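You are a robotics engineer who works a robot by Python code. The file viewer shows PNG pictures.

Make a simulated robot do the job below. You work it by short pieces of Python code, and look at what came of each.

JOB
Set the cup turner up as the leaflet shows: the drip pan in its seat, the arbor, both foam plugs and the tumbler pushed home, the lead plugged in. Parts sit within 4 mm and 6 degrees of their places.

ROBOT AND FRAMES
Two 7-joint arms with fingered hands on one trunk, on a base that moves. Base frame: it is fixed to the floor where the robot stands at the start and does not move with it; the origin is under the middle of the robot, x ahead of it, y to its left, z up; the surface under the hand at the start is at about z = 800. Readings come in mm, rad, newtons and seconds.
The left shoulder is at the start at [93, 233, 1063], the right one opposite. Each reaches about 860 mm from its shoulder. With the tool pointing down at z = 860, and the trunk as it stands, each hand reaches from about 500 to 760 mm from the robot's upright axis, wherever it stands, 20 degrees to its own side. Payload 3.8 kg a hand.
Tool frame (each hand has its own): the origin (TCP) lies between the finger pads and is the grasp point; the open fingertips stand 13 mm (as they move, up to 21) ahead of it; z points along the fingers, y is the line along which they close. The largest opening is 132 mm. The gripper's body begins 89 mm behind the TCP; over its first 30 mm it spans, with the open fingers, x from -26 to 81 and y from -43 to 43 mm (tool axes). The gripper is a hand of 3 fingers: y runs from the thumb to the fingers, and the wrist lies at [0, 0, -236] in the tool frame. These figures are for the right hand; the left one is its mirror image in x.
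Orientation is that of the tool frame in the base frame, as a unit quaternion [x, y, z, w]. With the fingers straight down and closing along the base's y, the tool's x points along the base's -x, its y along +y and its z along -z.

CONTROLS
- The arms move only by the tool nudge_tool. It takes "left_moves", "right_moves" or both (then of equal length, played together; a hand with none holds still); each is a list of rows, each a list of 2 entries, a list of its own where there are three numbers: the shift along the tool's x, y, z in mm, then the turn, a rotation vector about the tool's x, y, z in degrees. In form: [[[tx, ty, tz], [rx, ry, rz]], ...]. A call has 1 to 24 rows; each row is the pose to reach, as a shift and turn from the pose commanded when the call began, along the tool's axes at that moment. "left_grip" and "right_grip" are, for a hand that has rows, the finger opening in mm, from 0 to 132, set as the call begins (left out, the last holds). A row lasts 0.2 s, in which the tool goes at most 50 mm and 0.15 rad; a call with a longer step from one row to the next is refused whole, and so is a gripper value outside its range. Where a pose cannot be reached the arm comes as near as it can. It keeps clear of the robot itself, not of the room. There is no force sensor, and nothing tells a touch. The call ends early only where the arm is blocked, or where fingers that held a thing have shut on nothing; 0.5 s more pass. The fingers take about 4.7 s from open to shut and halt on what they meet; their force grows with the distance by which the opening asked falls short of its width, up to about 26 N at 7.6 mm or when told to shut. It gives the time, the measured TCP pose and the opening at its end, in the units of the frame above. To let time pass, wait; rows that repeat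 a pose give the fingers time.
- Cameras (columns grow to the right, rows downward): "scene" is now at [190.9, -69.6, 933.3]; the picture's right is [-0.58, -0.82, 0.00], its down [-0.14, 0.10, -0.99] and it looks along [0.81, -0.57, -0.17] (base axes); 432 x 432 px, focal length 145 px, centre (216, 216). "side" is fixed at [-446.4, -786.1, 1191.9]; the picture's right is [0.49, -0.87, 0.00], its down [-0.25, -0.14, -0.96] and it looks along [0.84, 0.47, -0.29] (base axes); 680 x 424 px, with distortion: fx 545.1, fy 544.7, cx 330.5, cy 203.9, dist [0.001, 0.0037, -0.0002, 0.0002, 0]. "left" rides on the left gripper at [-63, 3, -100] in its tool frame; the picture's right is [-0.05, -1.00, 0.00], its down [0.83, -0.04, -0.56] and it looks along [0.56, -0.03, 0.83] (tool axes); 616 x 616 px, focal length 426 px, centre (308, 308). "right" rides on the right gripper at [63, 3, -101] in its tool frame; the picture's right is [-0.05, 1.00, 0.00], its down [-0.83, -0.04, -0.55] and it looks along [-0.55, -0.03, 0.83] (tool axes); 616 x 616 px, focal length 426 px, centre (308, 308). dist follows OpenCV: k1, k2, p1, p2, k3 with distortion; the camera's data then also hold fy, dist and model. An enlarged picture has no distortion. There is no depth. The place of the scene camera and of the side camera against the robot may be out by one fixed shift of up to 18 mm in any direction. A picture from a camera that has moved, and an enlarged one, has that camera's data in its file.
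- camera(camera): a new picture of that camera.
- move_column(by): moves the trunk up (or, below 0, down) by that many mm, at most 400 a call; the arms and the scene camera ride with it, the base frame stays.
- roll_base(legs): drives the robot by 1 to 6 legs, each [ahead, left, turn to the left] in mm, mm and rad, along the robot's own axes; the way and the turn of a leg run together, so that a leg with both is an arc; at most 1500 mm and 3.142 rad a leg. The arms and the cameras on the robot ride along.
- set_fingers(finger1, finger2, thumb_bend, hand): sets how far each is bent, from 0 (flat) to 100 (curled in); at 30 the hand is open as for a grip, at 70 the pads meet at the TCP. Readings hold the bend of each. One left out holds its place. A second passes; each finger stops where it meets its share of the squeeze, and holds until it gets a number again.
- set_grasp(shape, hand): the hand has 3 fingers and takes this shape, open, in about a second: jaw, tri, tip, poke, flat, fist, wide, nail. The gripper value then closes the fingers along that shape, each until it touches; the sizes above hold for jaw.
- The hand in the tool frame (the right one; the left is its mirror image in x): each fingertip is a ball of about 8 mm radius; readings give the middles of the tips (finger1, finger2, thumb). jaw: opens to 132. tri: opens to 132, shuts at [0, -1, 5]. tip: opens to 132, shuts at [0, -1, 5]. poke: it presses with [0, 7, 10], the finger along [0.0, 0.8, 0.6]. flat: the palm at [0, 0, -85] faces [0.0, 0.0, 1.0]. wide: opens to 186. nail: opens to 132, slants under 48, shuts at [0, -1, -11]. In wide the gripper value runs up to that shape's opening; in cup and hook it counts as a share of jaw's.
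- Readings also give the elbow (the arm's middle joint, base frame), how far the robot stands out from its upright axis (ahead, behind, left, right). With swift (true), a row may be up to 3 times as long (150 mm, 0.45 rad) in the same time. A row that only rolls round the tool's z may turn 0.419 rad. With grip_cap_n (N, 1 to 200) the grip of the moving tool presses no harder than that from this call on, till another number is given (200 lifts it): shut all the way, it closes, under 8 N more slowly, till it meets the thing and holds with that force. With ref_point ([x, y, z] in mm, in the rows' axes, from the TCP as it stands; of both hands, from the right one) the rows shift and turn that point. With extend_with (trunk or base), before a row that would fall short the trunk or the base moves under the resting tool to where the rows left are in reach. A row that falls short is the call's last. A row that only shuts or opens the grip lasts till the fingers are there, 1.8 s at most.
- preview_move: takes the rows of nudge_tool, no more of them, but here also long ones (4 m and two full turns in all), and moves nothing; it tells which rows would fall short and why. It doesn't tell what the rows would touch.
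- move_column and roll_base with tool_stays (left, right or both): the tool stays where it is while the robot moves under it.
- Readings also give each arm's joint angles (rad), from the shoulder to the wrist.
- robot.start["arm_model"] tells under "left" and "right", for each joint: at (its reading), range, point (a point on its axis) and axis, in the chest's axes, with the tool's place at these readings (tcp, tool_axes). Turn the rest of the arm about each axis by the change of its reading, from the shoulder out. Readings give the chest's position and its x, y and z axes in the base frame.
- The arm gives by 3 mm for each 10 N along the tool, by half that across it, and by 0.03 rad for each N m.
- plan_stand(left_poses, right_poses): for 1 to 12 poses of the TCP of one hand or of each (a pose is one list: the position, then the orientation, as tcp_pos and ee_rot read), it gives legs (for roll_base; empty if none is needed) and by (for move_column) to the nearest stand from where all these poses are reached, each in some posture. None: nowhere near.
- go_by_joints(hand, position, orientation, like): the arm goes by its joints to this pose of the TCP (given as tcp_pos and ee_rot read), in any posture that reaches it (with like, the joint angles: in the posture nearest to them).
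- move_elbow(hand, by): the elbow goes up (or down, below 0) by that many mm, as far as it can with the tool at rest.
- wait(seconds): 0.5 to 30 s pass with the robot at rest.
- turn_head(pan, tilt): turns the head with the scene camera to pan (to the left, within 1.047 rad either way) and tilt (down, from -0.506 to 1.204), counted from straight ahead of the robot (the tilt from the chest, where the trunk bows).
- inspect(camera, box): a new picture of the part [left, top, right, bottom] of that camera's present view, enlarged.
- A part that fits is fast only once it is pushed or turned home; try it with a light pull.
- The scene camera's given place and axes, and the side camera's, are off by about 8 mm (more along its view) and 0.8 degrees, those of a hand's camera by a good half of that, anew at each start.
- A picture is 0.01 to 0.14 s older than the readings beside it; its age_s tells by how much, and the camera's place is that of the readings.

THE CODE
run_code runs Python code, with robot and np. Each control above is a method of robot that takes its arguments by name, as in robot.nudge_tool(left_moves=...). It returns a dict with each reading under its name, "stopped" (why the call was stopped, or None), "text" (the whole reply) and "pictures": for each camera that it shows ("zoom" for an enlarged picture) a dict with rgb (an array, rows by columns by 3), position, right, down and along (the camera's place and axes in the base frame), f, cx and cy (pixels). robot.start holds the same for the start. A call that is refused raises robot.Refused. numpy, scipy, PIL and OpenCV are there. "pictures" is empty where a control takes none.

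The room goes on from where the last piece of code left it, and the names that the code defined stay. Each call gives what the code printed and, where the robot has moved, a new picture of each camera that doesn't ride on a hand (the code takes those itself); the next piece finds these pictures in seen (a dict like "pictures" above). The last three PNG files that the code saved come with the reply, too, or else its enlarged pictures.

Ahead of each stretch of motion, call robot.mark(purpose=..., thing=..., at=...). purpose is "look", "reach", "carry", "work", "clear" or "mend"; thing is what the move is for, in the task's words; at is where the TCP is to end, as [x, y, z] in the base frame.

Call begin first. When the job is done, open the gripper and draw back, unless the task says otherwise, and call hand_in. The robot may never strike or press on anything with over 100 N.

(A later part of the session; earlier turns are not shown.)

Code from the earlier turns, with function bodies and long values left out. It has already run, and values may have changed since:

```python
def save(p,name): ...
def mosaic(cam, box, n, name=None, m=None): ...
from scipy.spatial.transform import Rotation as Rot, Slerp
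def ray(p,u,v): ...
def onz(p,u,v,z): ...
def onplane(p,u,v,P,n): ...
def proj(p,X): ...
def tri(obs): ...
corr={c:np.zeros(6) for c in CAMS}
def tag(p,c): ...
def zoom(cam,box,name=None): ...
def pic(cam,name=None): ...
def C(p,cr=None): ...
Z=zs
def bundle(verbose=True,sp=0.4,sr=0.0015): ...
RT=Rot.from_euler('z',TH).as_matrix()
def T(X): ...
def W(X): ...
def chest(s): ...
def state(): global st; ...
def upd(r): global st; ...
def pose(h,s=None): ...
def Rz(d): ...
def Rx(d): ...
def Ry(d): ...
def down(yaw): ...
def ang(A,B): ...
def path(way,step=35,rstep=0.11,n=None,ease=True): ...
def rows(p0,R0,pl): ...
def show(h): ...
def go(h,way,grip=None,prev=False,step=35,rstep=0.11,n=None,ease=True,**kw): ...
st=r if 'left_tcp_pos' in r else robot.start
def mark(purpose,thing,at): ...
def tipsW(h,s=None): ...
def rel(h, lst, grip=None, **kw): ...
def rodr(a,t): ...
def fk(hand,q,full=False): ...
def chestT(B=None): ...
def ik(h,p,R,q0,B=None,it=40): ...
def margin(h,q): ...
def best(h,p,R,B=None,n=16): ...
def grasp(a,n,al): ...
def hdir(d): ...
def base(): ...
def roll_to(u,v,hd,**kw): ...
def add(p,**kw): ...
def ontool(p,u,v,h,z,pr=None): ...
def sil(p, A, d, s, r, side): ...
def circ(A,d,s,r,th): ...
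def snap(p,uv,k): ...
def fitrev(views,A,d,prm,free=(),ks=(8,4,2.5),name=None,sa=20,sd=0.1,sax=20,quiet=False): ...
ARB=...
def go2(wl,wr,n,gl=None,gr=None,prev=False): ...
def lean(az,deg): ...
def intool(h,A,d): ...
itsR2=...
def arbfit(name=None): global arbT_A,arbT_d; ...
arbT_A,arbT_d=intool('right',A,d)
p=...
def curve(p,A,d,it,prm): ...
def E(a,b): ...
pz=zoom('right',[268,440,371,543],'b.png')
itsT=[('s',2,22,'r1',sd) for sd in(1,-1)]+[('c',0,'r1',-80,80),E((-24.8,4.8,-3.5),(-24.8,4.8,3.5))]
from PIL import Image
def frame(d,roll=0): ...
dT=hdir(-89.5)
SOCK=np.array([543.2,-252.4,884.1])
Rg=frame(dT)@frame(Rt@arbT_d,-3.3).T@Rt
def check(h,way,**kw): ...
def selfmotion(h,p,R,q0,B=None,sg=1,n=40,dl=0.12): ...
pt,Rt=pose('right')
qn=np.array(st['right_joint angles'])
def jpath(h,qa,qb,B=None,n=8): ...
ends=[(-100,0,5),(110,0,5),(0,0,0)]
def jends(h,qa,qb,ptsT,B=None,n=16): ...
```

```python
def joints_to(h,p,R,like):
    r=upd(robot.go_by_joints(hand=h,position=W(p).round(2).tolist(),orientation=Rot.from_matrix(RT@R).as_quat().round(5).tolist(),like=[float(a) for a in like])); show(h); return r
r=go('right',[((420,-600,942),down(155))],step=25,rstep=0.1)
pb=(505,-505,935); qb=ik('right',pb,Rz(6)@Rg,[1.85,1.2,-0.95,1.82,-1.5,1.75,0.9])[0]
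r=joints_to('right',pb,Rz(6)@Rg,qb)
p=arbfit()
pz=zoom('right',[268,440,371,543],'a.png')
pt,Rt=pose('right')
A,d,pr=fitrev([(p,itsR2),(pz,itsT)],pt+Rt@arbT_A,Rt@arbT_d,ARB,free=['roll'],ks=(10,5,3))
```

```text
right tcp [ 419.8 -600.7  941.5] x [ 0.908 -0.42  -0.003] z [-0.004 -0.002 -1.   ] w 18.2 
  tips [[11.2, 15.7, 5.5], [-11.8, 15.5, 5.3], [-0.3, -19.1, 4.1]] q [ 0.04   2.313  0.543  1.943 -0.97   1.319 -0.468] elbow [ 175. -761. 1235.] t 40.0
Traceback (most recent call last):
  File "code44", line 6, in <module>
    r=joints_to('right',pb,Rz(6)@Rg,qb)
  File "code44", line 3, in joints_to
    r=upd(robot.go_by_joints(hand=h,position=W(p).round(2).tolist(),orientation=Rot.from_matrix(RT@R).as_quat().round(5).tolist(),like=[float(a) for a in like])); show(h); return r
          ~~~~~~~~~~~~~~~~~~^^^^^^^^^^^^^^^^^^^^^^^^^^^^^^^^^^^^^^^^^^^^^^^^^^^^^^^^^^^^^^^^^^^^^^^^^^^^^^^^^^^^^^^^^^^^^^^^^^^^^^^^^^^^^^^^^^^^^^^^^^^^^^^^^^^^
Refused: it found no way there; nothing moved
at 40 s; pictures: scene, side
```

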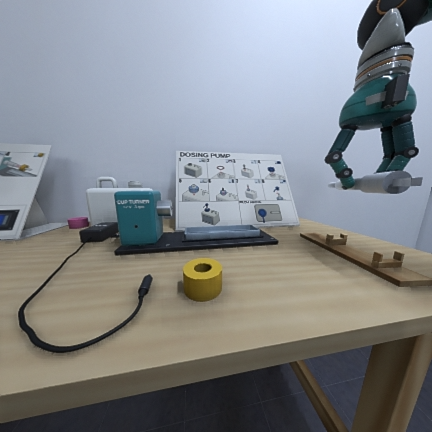

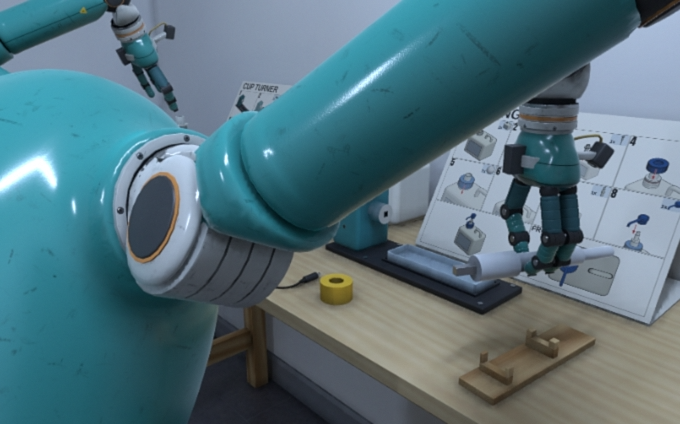

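```python
qn=np.array(st['right_joint angles']); pt,Rt=pose('right')
cands=[]
for pb in [(420,-600,942),(440,-580,942),(470,-550,940),(505,-505,935),(400,-640,942),(450,-620,942)]:
    for seed in ([1.4,1.4,-0.5,2,-1.5,1.85,0.5],[1.7,1.5,-0.9,2,-1.4,1.7,0.5],[2.1,1.5,-1.35,2,-1.3,1.55,0.5]):
        qb,e,pts=ik('right',pb,down(110),seed); o,tl=jends('right',qn,qb,ends)
        print(pb,qb.round(2),round(e,4),'minz',o[...,2].min(0).round(0),'minv',o[:,2,1].min().round(0),'tilt',round(tl),pts[3].round(0))
        cands.append((pb,qb,tl))
print(st['chest position'],st['chest axes'])
```

```text
(420, -600, 942) [ 1.42  1.49 -0.44  2.04 -1.35  1.93  0.6 ] 0.0001 minz [937. 926. 937.] minv -669.0 tilt 4 [ 236. -808. 1068.]
(420, -600, 942) [ 1.71  1.64 -0.85  2.06 -1.28  1.75  0.55] 0.0001 minz [937. 924. 936.] minv -671.0 tilt 5 [ 217. -811. 1118.]
(420, -600, 942) [ 2.12  1.69 -1.34  2.07 -1.24  1.63  0.52] 0.0004 minz [936. 917. 933.] minv -676.0 tilt 7 [ 206. -808. 1152.]
(440, -580, 942) [ 1.5   1.39 -0.5   1.99 -1.4   1.97  0.63] 0.0 minz [935. 918. 932.] minv -674.0 tilt 6 [ 265. -790. 1057.]
(440, -580, 942) [ 1.76  1.53 -0.87  2.   -1.31  1.78  0.59] 0.0 minz [936. 916. 932.] minv -673.0 tilt 7 [ 246. -797. 1109.]
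(440, -580, 942) [ 2.13  1.6  -1.34  2.01 -1.25  1.63  0.55] 0.0001 minz [935. 908. 928.] minv -675.0 tilt 9 [ 233. -794. 1152.]
(470, -550, 940) [ 1.6   1.26 -0.58  1.89 -1.48  2.    0.66] 0.0005 minz [930. 904. 923.] minv -681.0 tilt 8 [ 301. -761. 1049.]
(470, -550, 940) [ 1.81  1.39 -0.9   1.9  -1.37  1.82  0.63] 0.0002 minz [932. 903. 923.] minv -678.0 tilt 10 [ 285. -772. 1098.]
(470, -550, 940) [ 2.14  1.47 -1.35  1.91 -1.27  1.63  0.58] 0.0 minz [932. 894. 920.] minv -676.0 tilt 13 [ 270. -771. 1150.]
(505, -505, 935) [ 1.71  1.1  -0.69  1.75 -1.56  2.    0.67] 0.0001 minz [921. 884. 908.] minv -691.0 tilt 12 [ 338. -719. 1047.]
(505, -505, 935) [ 1.86  1.2  -0.94  1.76 -1.45  1.84  0.66] 0.0 minz [924. 883. 910.] minv -685.0 tilt 13 [ 328. -731. 1087.]
(505, -505, 935) [ 2.15  1.29 -1.36  1.77 -1.3   1.63  0.61] 0.0006 minz [926. 874. 907.] minv -679.0 tilt 17 [ 312. -732. 1147.]
(400, -640, 942) [ 1.24  1.69 -0.34  2.07 -1.29  1.82  0.47] 0.0 minz [937. 936. 941.] minv -671.0 tilt 2 [ 183. -829. 1097.]
(400, -640, 942) [ 1.64  1.8  -0.83  2.09 -1.23  1.68  0.42] 0.0 minz [937. 934. 941.] minv -677.0 tilt 3 [ 170. -826. 1135.]
(400, -640, 942) [ 2.09  1.83 -1.34  2.1  -1.23  1.63  0.41] 0.0 minz [937. 928. 938.] minv -687.0 tilt 4 [ 165. -823. 1152.]
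(450, -620, 942) [ 1.44  1.47 -0.48  1.91 -1.42  1.95  0.49] 0.0002 minz [936. 926. 937.] minv -688.0 tilt 4 [ 243. -804. 1065.]
(450, -620, 942) [ 1.72  1.6  -0.87  1.93 -1.32  1.77  0.45] 0.0003 minz [936. 923. 936.] minv -687.0 tilt 6 [ 227. -808. 1113.]
(450, -620, 942) [ 2.1   1.66 -1.35  1.94 -1.26  1.64  0.41] 0.0005 minz [935. 914. 931.] minv -690.0 tilt 8 [ 216. -804. 1150.]
[-68.1, -283.5, 1054.1] [[0.8224, -0.3079, -0.4784], [0.3505, 0.9365, 0.0], [0.448, -0.1677, 0.8782]]
at 40 s; pictures: none, as the robot has not moved
```

```python
for i in (4,1,0,13,12):
    pb,qb,tl=cands[i]
    try:
        r=joints_to('right',pb,down(110),qb); print('ok',i); break
    except robot.Refused as ex: print(i,ex)
p=arbfit()
pz=zoom('right',[268,440,371,543],'a.png')
pt,Rt=pose('right')
A,d,pr=fitrev([(p,itsR2),(pz,itsT)],pt+Rt@arbT_A,Rt@arbT_d,ARB,free=['roll'],ks=(10,5,3))
```

```text
4 it found no way there; nothing moved
1 it found no way there; nothing moved
0 it found no way there; nothing moved
13 it found no way there; nothing moved
right tcp [ 399.4 -641.2  940.8] x [ 0.345 -0.938  0.   ] z [ 0.  0. -1.] w 17.9 
  tips [[11.2, 15.7, 5.5], [-11.6, 15.4, 4.6], [0.2, -18.2, 3.5]] q [ 1.241  1.686 -0.339  2.063 -1.285  1.82   0.464] elbow [ 183. -830. 1097.] t 43.0
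ok 12
A [ 375.55 -569.84  936.82] d [ 0.345 -0.938 -0.005] yaw -69.79 pitch -0.28 {}
 res [(14, 0.3), (13, 0.3), (13, 0.7), (11, 0.4), (24, 0.0), (24, 0.1)]
in tool [-75.232  -2.283   3.981] [ 1.    -0.     0.005] at grip [-2.233 -2.291  4.34 ]
A [ 375.74 -570.16  937.  ] d [ 0.344 -0.939 -0.002] yaw -69.86 pitch -0.12 {'roll': -3.05}
 res [(14, 0.2), (13, 0.8), (12, 0.4), (11, 0.2), (24, 0.2), (24, 0.3), (6, 0.2), (8, 0.7), (24, 0.4), (11, 0.2)]
at 43 s; pictures: scene, side, a.png
```

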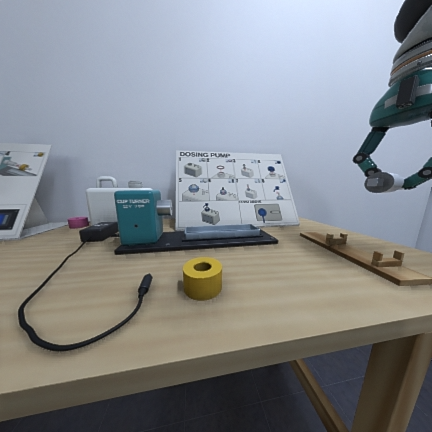

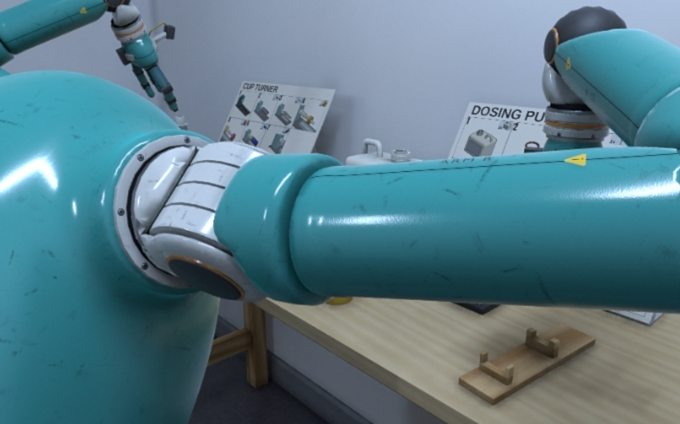

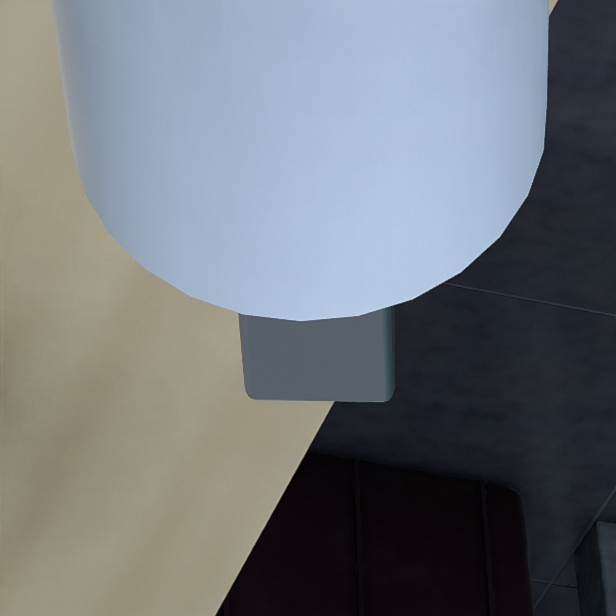

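```python
arbT_A=np.array([-74.7,-1.2,4.8]); arbT_d=np.array([1,-0.002,-0.001])
pt,Rt=pose('right')
print('cam in tool',(T(pz['position'])-pt)@Rt)
Rg=frame(dT)@frame(Rt@arbT_d/np.linalg.norm(arbT_d),-3.1).T@Rt
pg=SOCK+33*dT-Rg@arbT_A
way=[(pg+70*dT+[-12,0,6],Rz(2)@Rg),(pg,Rg)]
if check('right',way,step=28,rstep=0.1):
    r=go('right',way,step=28,rstep=0.1)
    R4=zoom('right',[150,200,470,520]); R4['vid']='R4'
    R4z=zoom('right',[255,440,385,570],'a.png'); R4z['vid']='R4'
    Z['s4']=mosaic('scene',[148,172,292,244],2,'b.png',m=1); Z['s4']['vid']='S2'
    print(Z['s4']['position'],Z['s2']['position'],Z['s4']['along'],Z['s2']['along'])
    pt,Rt=pose('right'); print('cam in tool',(T(R4['position'])-pt)@Rt)
```

```text
cam in tool [  61.9    1.3 -100.5]
14 rows: every row is in reach
right tcp [ 544.3 -360.4  890.7] x [ 0.006 -1.    -0.001] z [ 0.057  0.002 -0.998] w 17.9 
  tips [[11.2, 15.7, 5.5], [-11.6, 15.4, 4.6], [0.2, -18.2, 3.5]] q [ 1.925  0.787 -1.031  1.546 -1.649  1.777  1.154] elbow [ 389. -613. 1057.] t 46.2
[  80.3 -359.2  930.5] [  80.2 -359.1  930.2] [ 0.856 -0.477 -0.199] [ 0.856 -0.477 -0.198]
cam in tool [ 61.366   3.541 -99.652]
at 46 s; pictures: scene, side, a.png, b.png
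```

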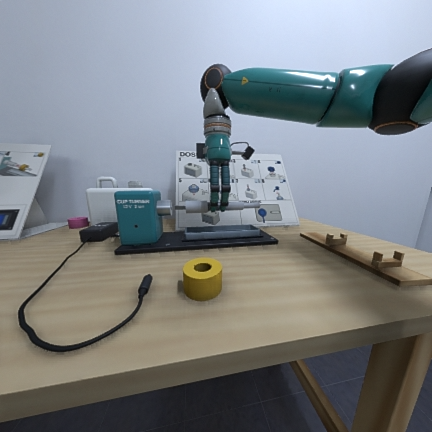

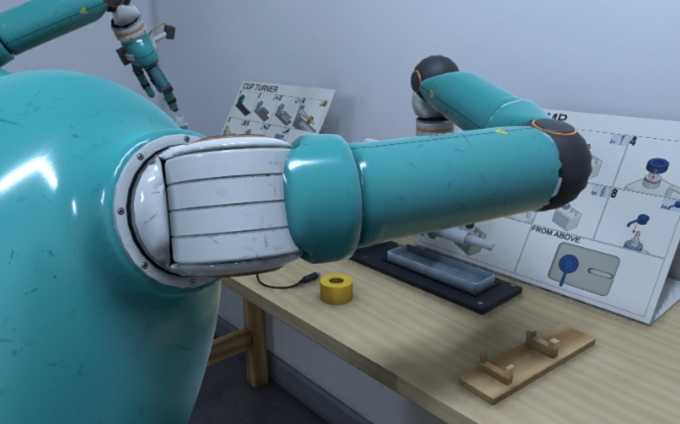

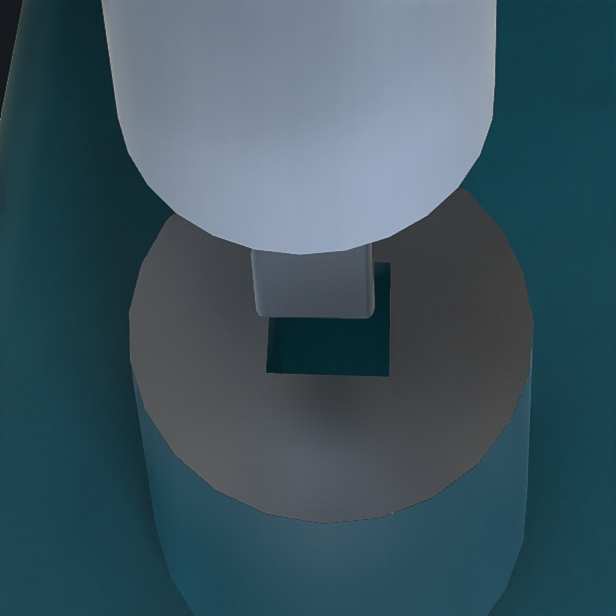

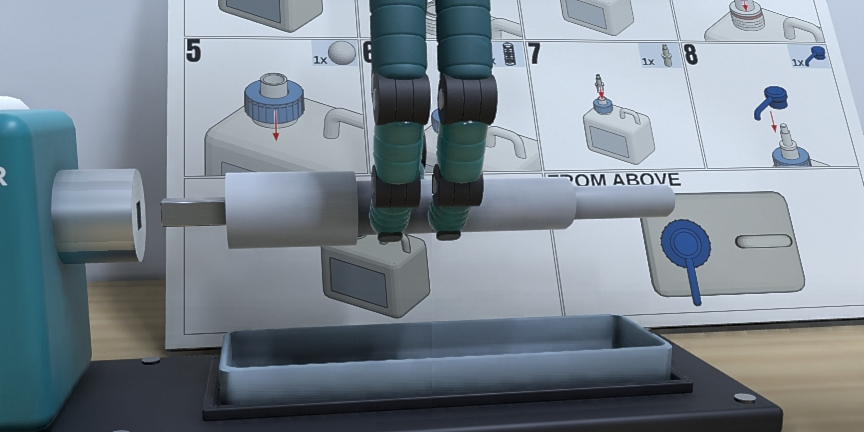

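```python
CH=dict(r=17.9,roll=0.)
chR=[('c',0,'r',-115,115),E((0,5.4,-4),(0,5.4,4)),E((0,1,-5.4),(0,4.6,-5.4)),E((0,1,5.4),(0,4.6,5.4))]
chS=[('s',-26,-3,'r',1),('s',-26,-3,'r',-1),('c',0,'r',-170,-10)]
arS=[('s',4,46,'r1',sd) for sd in(1,-1)]+[('s',100,132,'r2',sd) for sd in(1,-1)]+[('s',146,180,'r3',sd) for sd in(1,-1)]+[('c',0,'r1',10,170)]
def arbrel(Rw,Rzm,S,name=None,chR=chR):
    pt,Rt=pose('right')
    Ac,dc,pc=fitrev([(Rzm,chR),(S,chS)],SOCK,dT,CH,free=['roll'],ks=(14,7,3),sd=0.0001,name=name)
    A,d,pr=fitrev([(Rw,itsR2),(Rzm,itsT),(S,arS)],pt+Rt@arbT_A,Rt@arbT_d,ARB,free=['roll'],ks=(16,8,4,2.5))
    F=frame(dT); tip=A-25*d
    print('tip rel (along, up, -u)',((tip-Ac)@F).round(2),'table',(tip-Ac).round(2),'roll diff',pr['roll']-pc['roll'])
    return Ac,A,d
Ac,A,d=arbrel(R4,R4z,Z['s4'],'a2.png')
```

```text
A [ 543.11 -250.14  884.09] d [ 0.009 -1.     0.   ] yaw -89.50 pitch 0.00 {'roll': 0.21}
 res [(24, 1.5), (12, 0.3), (12, 0.2), (12, 0.1), (14, 0.3), (14, 0.2), (20, 1.4)]
A [ 544.06 -285.27  885.73] d [ 0.006 -1.    -0.001] yaw -89.68 pitch -0.06 {'roll': 0.72}
 res [(13, 0.6), (14, 0.3), (14, 0.8), (11, 0.1), (24, 0.2), (24, 0.2), (6, 0.5), (8, 0.7), (24, 0.2), (12, 0.4), (14, 1.5), (9, 1.8), (14, 0.5), (10, 2.1), (14, 0.3), (13, 0.5), (6, 2.5)]
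tip rel (along, up, -u) [10.13  1.67 -0.72] table [  0.81 -10.12   1.67] roll diff 0.5064586151764919
at 46 s; pictures: a2.png
```

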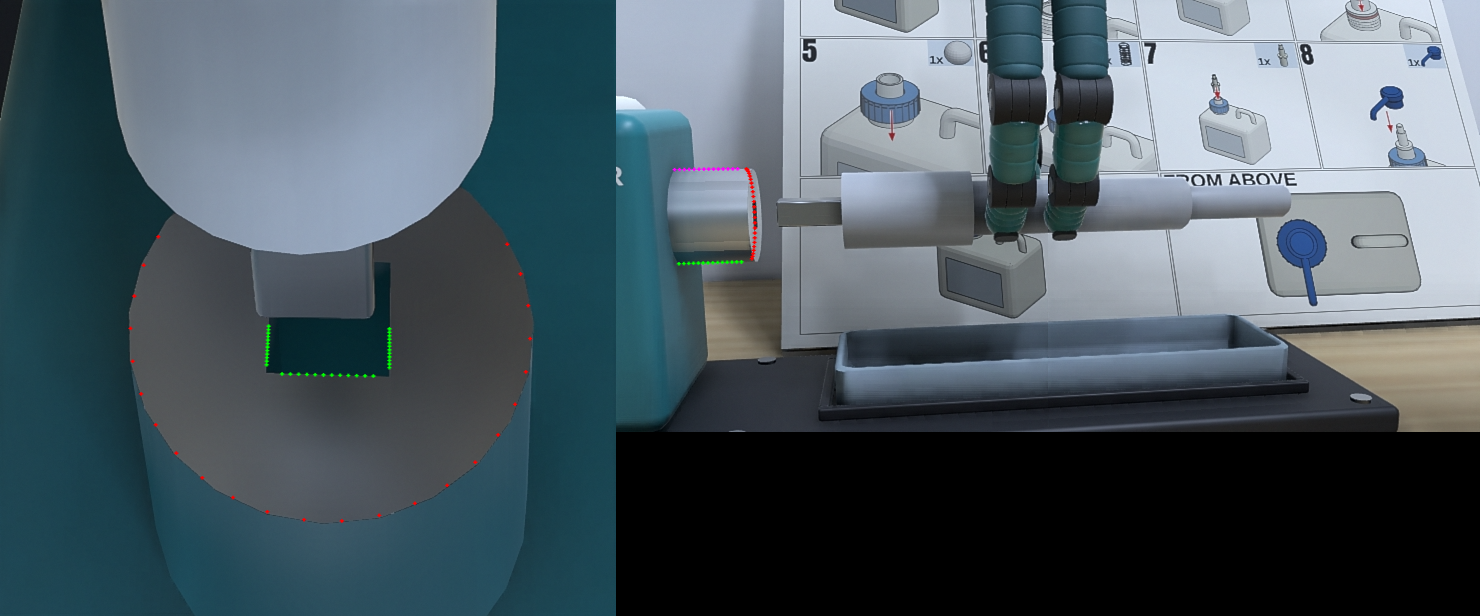

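```python
chS=[('s',-26,-3,'r',1),('s',-26,-3,'r',-1),('c',0,'r',10,170),('c',0,'r',-170,-10)]
CH['r']=17.95
def arbrel(k,chR=chR):
    vid='R%d'%k
    Rw=zoom('right',[150,200,470,520]); Rzm=zoom('right',[255,440,385,570],'a.png'); S=mosaic('scene',[148,172,292,244],2,m=1); S['vid']='S2'
    Image.fromarray(S['rgb'][140:290,30:330]).resize((1200,600),Image.BICUBIC).save('b.png')
    Rw['vid']=Rzm['vid']=vid; corr.pop(vid,None); pt,Rt=pose('right')
    As,_,_=fitrev([(S,chS)],SOCK,dT,CH,ks=(5,2.5),sd=1e-4,sa=0.15,quiet=True)
    o=T(C(S)['position']); As=o+(As-o)*(SOCK[0]-o[0])/(As[0]-o[0])
    Ac,dc,pc=fitrev([(Rzm,chR)],SOCK,dT,CH,free=['roll'],ks=(24,12,6,3),sd=1e-4,quiet=True)
    corr[vid]=np.r_[W(As-Ac),0,0,0]; print('socket',As.round(2),'cam fix',(As-Ac).round(2))
    A,d,pr=fitrev([(Rw,itsR2),(Rzm,itsT),(S,arS)],pt+Rt@arbT_A+As-Ac,Rt@arbT_d,ARB,free=['roll'],ks=(20,10,4,2.5))
    A1,d1,_=fitrev([(Rw,itsR2),(Rzm,itsT)],A,d,pr,free=['roll'],ks=(4,2.5),quiet=True)
    A2,d2,_=fitrev([(S,arS)],A,d,pr,ks=(4,2.5),sa=.3,sd=.005,quiet=True); t2=A2-25*d2; t2=o+(t2-o)*((A1-25*d1)[0]-o[0])/(t2[0]-o[0])
    print('tip-socket both',(A-25*d-As).round(2),'hand',(A1-25*d1-As).round(2),'scene',(t2-As).round(2),'roll diff %.2f'%(pr['roll']-pc['roll']))
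    return As,A,d
mark('work','arbor',(543,-326,889))
r=rel('right',[((-0.6,3,-0.9),(0,0.3,0)),((-0.9,6,-1.3),(0,0.4,0))])
As,A,d=arbrel(5)
```

```text
right tcp [ 543.5 -352.9  888.6] x [ 0.006 -1.    -0.004] z [ 0.049  0.005 -0.999] w 17.9 
  tips [[11.2, 15.7, 5.5], [-11.6, 15.4, 4.6], [0.2, -18.2, 3.5]] q [ 1.927  0.768 -1.035  1.529 -1.649  1.777  1.155] elbow [ 390. -609. 1058.] t 47.0
socket [ 543.2  -252.73  884.01] cam fix [ 0.28 -1.37 -0.57]
A [ 543.64 -280.11  883.4 ] d [ 0.006 -1.    -0.   ] yaw -89.67 pitch -0.01 {'roll': 0.39}
 res [(14, 0.7), (14, 0.5), (14, 0.9), (11, 0.3), (24, 0.2), (23, 0.6), (6, 0.8), (8, 0.8), (24, 0.4), (12, 0.3), (14, 0.3), (14, 0.3), (14, 0.3), (14, 1.4), (14, 0.3), (2, 1.0), (24, 0.9)]
tip-socket both [ 0.3  -2.38 -0.61] hand [ 0.29 -2.99 -0.25] scene [ 0.29 -2.02 -0.68] roll diff 0.50
at 47 s; pictures: scene, side, a.png, b.png
```

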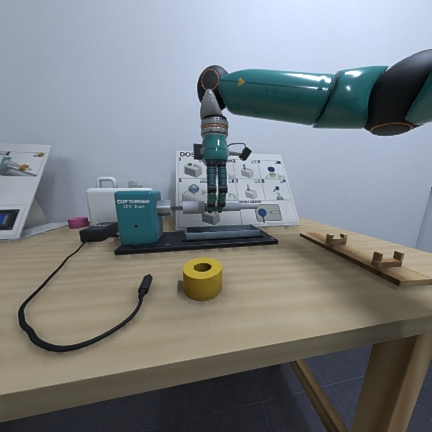

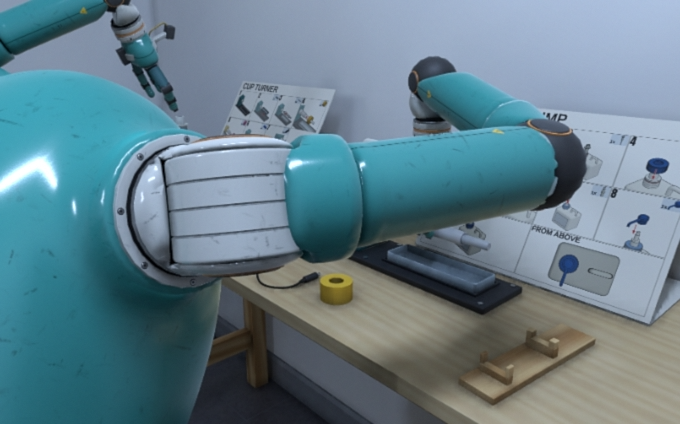

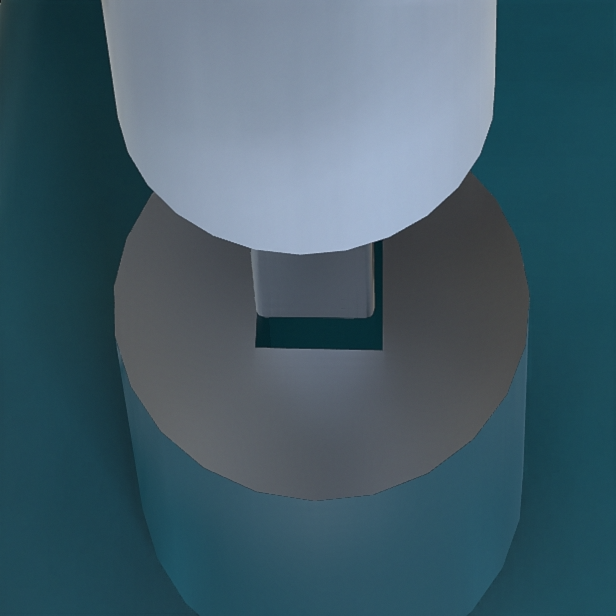

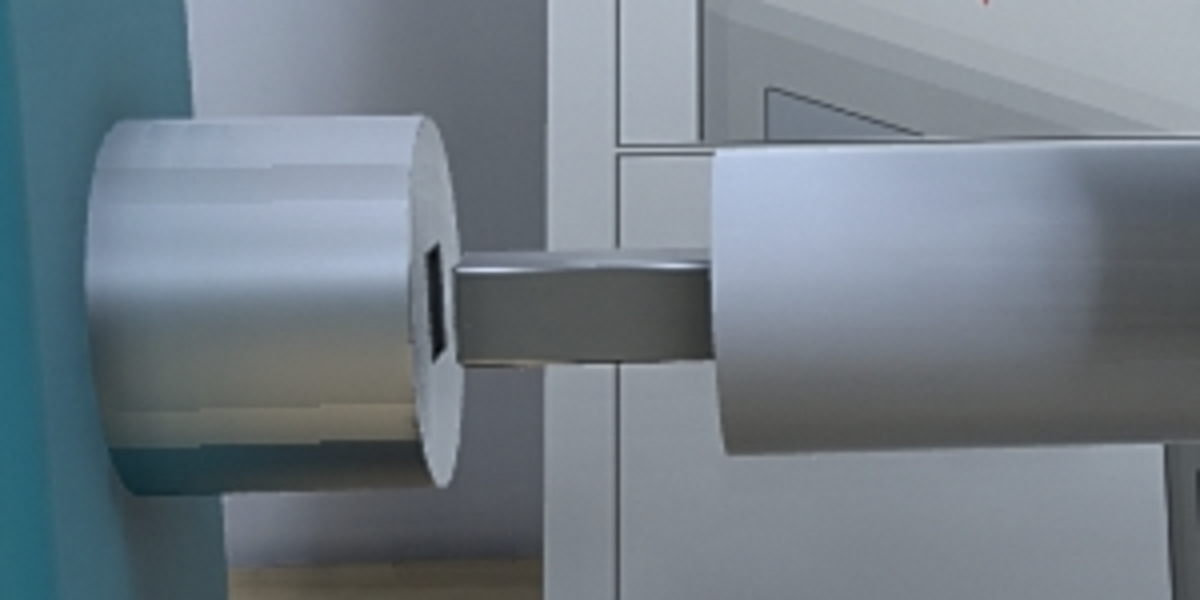

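```python
r=rel('right',[(-0.3,1.5,0.7)])
As,A,d=arbrel(6)
```

```text
right tcp [ 542.5 -352.3  889.4] x [ 0.006 -1.    -0.004] z [ 0.049  0.005 -0.999] w 17.9 
  tips [[11.2, 15.7, 5.5], [-11.6, 15.4, 4.6], [0.2, -18.2, 3.5]] q [ 1.929  0.766 -1.033  1.529 -1.648  1.778  1.159] elbow [ 390. -607. 1060.] t 47.5
socket [ 543.2  -252.71  884.05] cam fix [-0.46 -0.84 -0.42]
A [ 543.16 -279.09  884.15] d [ 0.005 -1.    -0.   ] yaw -89.72 pitch -0.02 {'roll': 0.29}
 res [(14, 0.7), (14, 0.5), (14, 0.8), (11, 0.2), (24, 0.2), (23, 1.1), (6, 0.8), (8, 0.8), (24, 0.3), (12, 0.2), (14, 0.3), (14, 0.5), (14, 0.3), (14, 1.5), (14, 0.3), (9, 1.8), (24, 1.0)]
tip-socket both [-0.17 -1.38  0.12] hand [-0.19 -2.04  0.53] scene [-0.19 -0.96 -0.07] roll diff 0.59
at 48 s; pictures: scene, side, a.png, b.png
```

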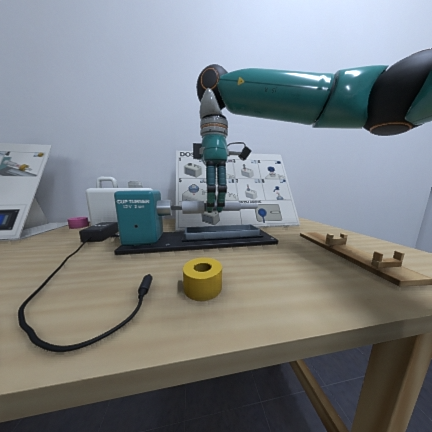

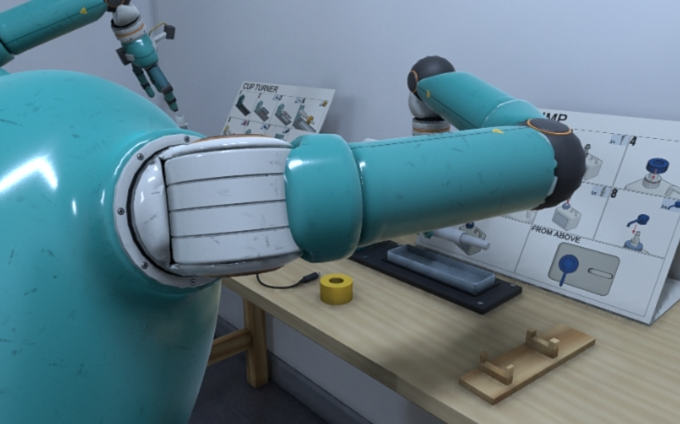

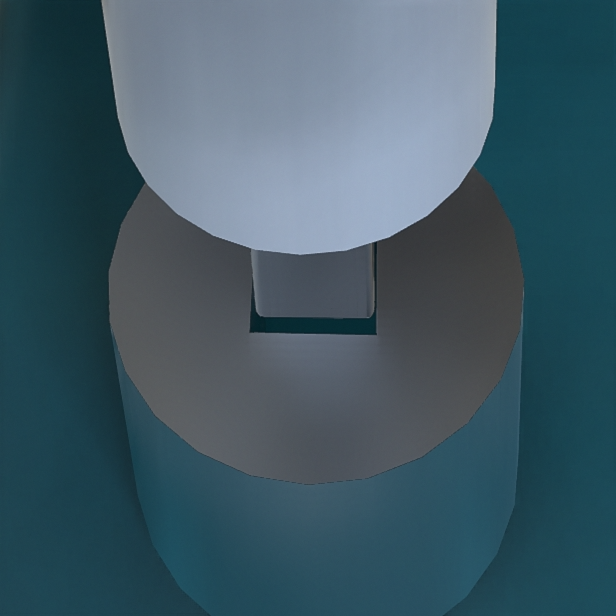

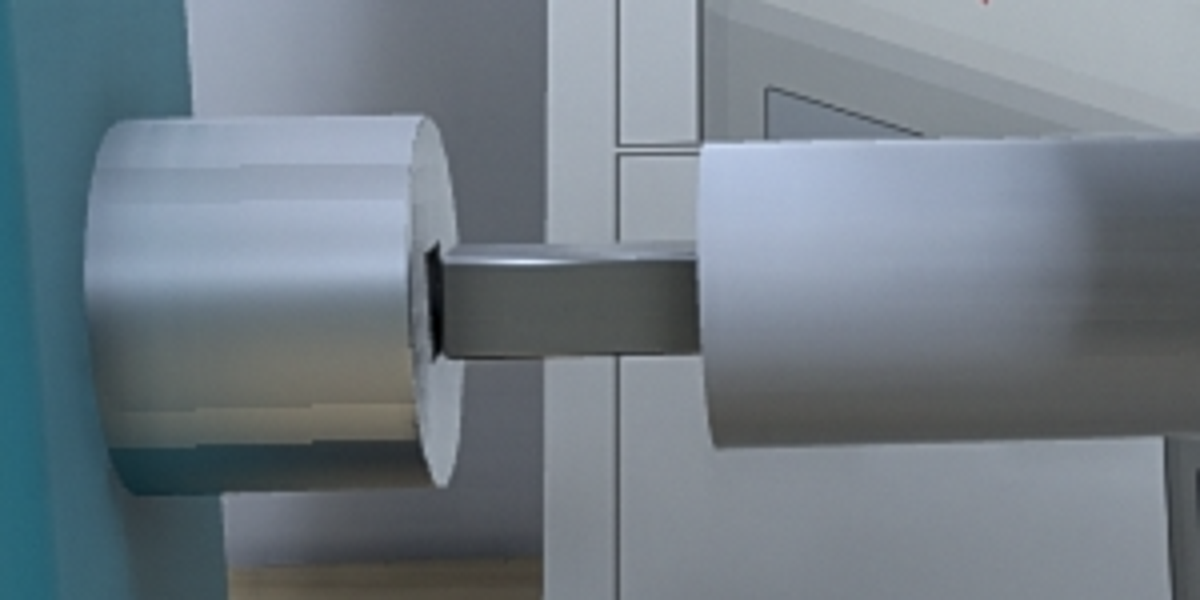

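```python
def arbview():
    Rw=zoom('right',[150,200,470,520],'a.png'); S=mosaic('scene',[148,172,292,244],2,m=1); S['vid']='S2'
    Image.fromarray(S['rgb'][130:300,30:530]).resize((1500,510),Image.BICUBIC).save('b.png')
    pt,Rt=pose('right')
    A,d,_=fitrev([(Rw,itsR2)],pt+Rt@arbT_A,Rt@arbT_d,ARB,ks=(24,12,5,3),quiet=True); print('in tool',intool('right',A,d))
    A[0]=543.3
    A2,d2,_=fitrev([(S,arS+[('c',50,'r1',10,170)])],A,dT,ARB,ks=(8,4,2.5),sa=.3,sd=.01,quiet=True); print('shoulder',A2.round(2),'gap %.2f'%(-252.7-A2[1]),'d',d2)
    return A2
r=rel('right',[-dT*k+[0.1,0,0] for k in (1.5,3.5,6)])
A=arbview()
```

```text
right tcp [ 542.4 -347.3  888.4] x [ 0.006 -1.    -0.004] z [ 0.049  0.005 -0.999] w 17.9 
  tips [[11.2, 15.7, 5.5], [-11.6, 15.4, 4.6], [0.2, -18.2, 3.5]] q [ 1.934  0.754 -1.037  1.522 -1.649  1.778  1.164] elbow [ 391. -603. 1060.] t 48.4
in tool (array([-73.928,   0.027,   4.595]), array([ 1.   ,  0.001, -0.004]))
shoulder [ 543.32 -273.57  883.61] gap 20.87 d [ 0.009 -1.     0.   ]
at 48 s; pictures: scene, side, a.png, b.png
```

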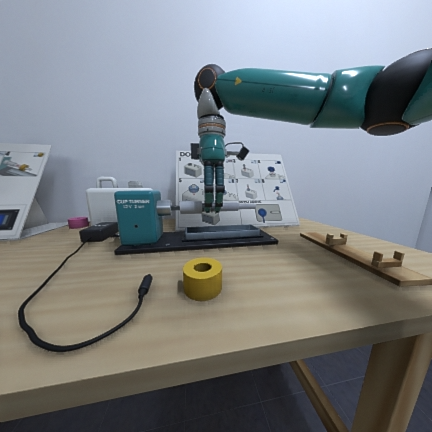

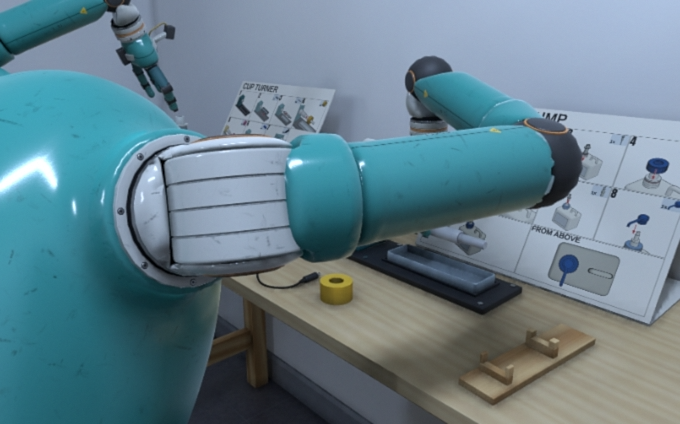

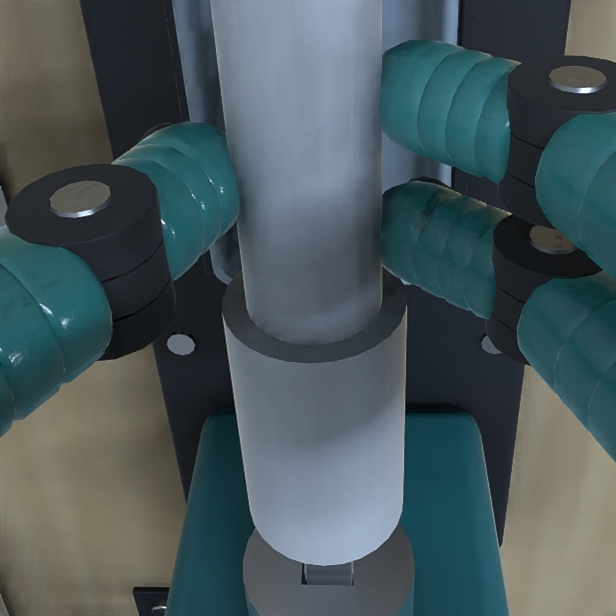

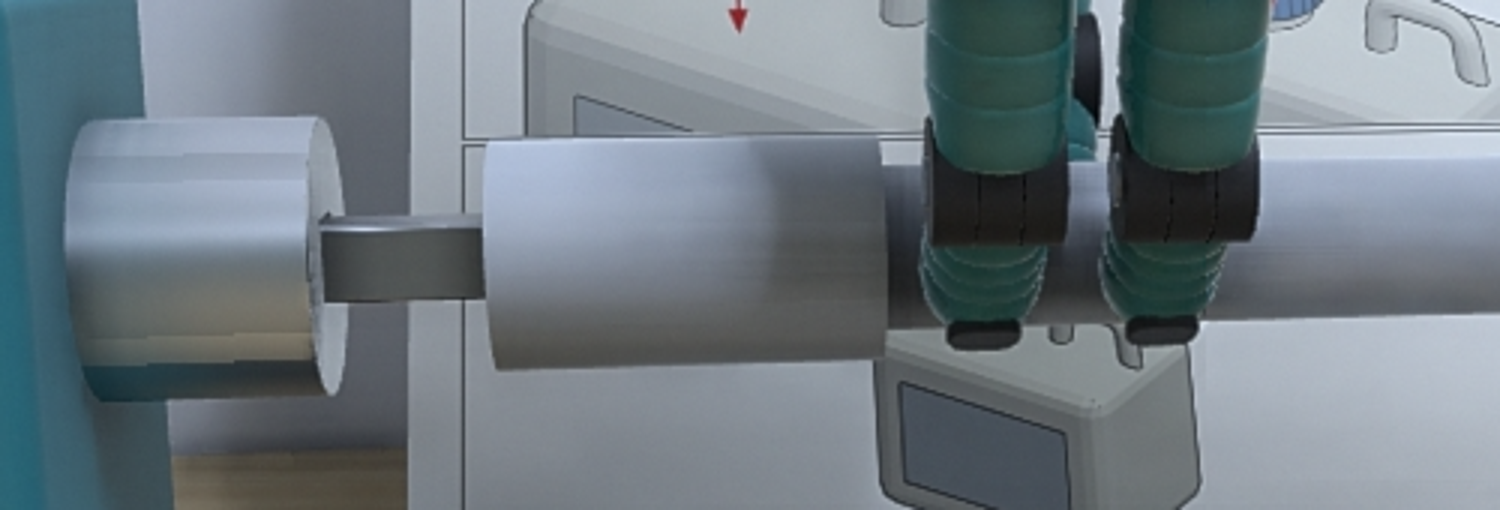

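```python
r=rel('right',[-dT*k+[0,0,0.2] for k in (3,7,11,15,18,21,23)])
A=arbview()
```

```text
right tcp [ 543.1 -326.9  888.6] x [ 0.006 -1.     0.   ] z [ 0.049  0.    -0.999] w 17.9 
  tips [[11.2, 15.7, 5.5], [-11.6, 15.4, 4.6], [0.2, -18.2, 3.5]] q [ 1.957  0.693 -1.049  1.473 -1.66   1.778  1.18 ] elbow [ 399. -586. 1060.] t 50.2
in tool (array([-75.024,   0.512,   0.86 ]), array([ 0.998, -0.011,  0.066]))
shoulder [ 539.58 -252.79  885.58] gap 0.09 d [ 0.025 -1.     0.014]
at 50 s; pictures: scene, side, a.png, b.png
```

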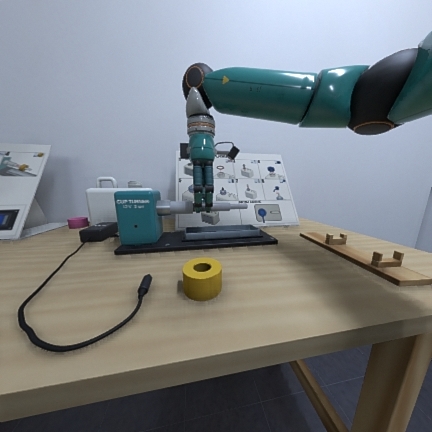

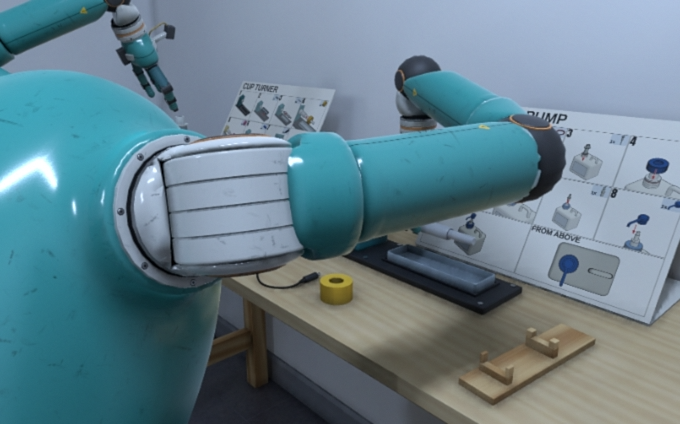

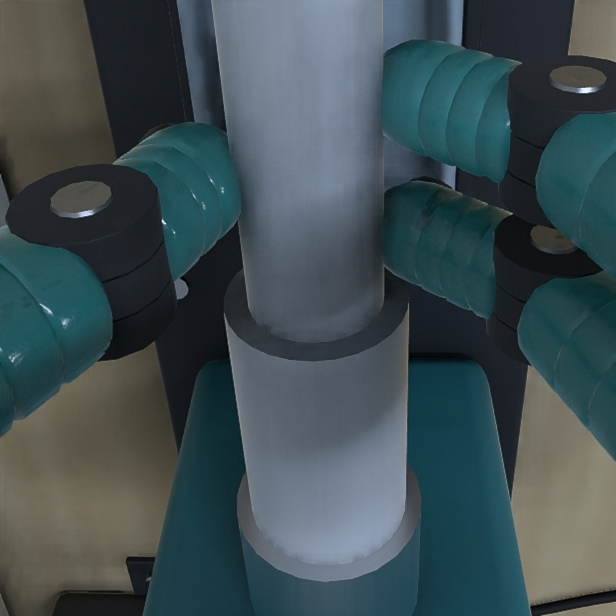

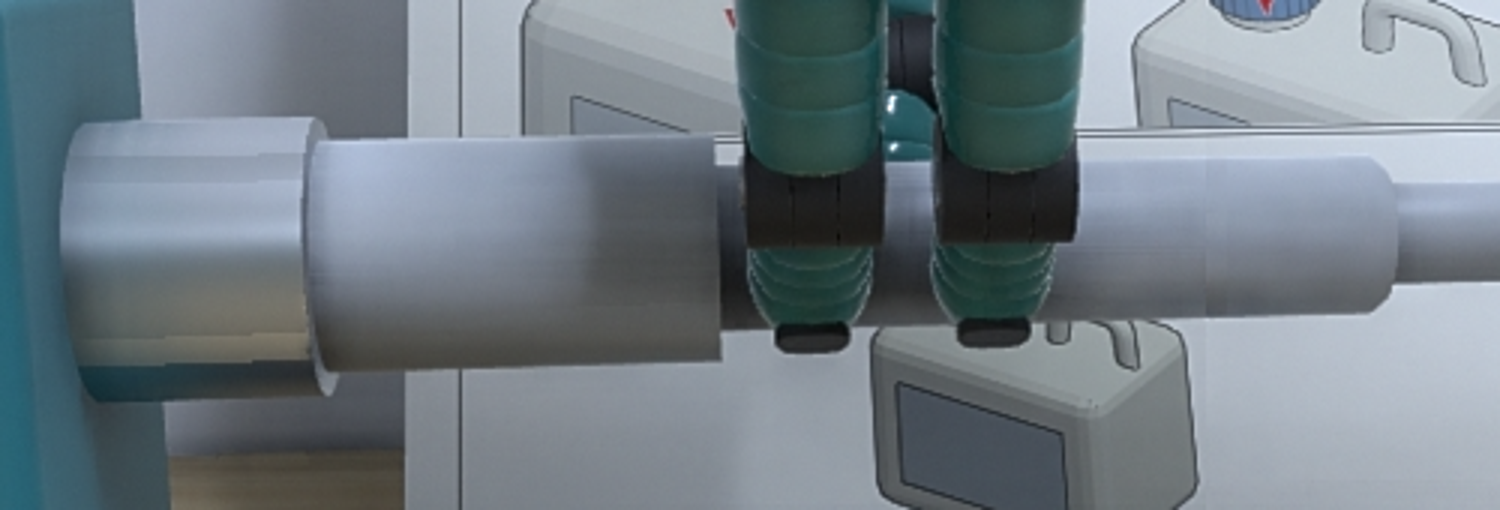

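```python
Sa=mosaic('scene',[148,172,292,244],2,m=1); Ra=zoom('right',[255,440,385,570])
r=rel('right',[dT*k for k in (2,3.6)])
Sb=mosaic('scene',[148,172,292,244],2,m=1); Rb=zoom('right',[255,440,385,570])
Image.fromarray(np.vstack([Sa['rgb'][150:280,30:400],Sb['rgb'][150:280,30:400]])).resize((1480,1040),Image.BICUBIC).save('b.png')
Image.fromarray(np.hstack([Ra['rgb'],Rb['rgb']])).save('a.png')
```

```text
right tcp [ 543.  -327.3  888.7] x [ 0.004 -1.    -0.004] z [ 0.049  0.005 -0.999] w 17.9 
  tips [[11.2, 15.7, 5.5], [-11.6, 15.4, 4.6], [0.2, -18.2, 3.5]] q [ 1.955  0.7   -1.047  1.478 -1.658  1.777  1.178] elbow [ 398. -586. 1060.] t 50.7
at 51 s; pictures: scene, side, b.png, a.png
```

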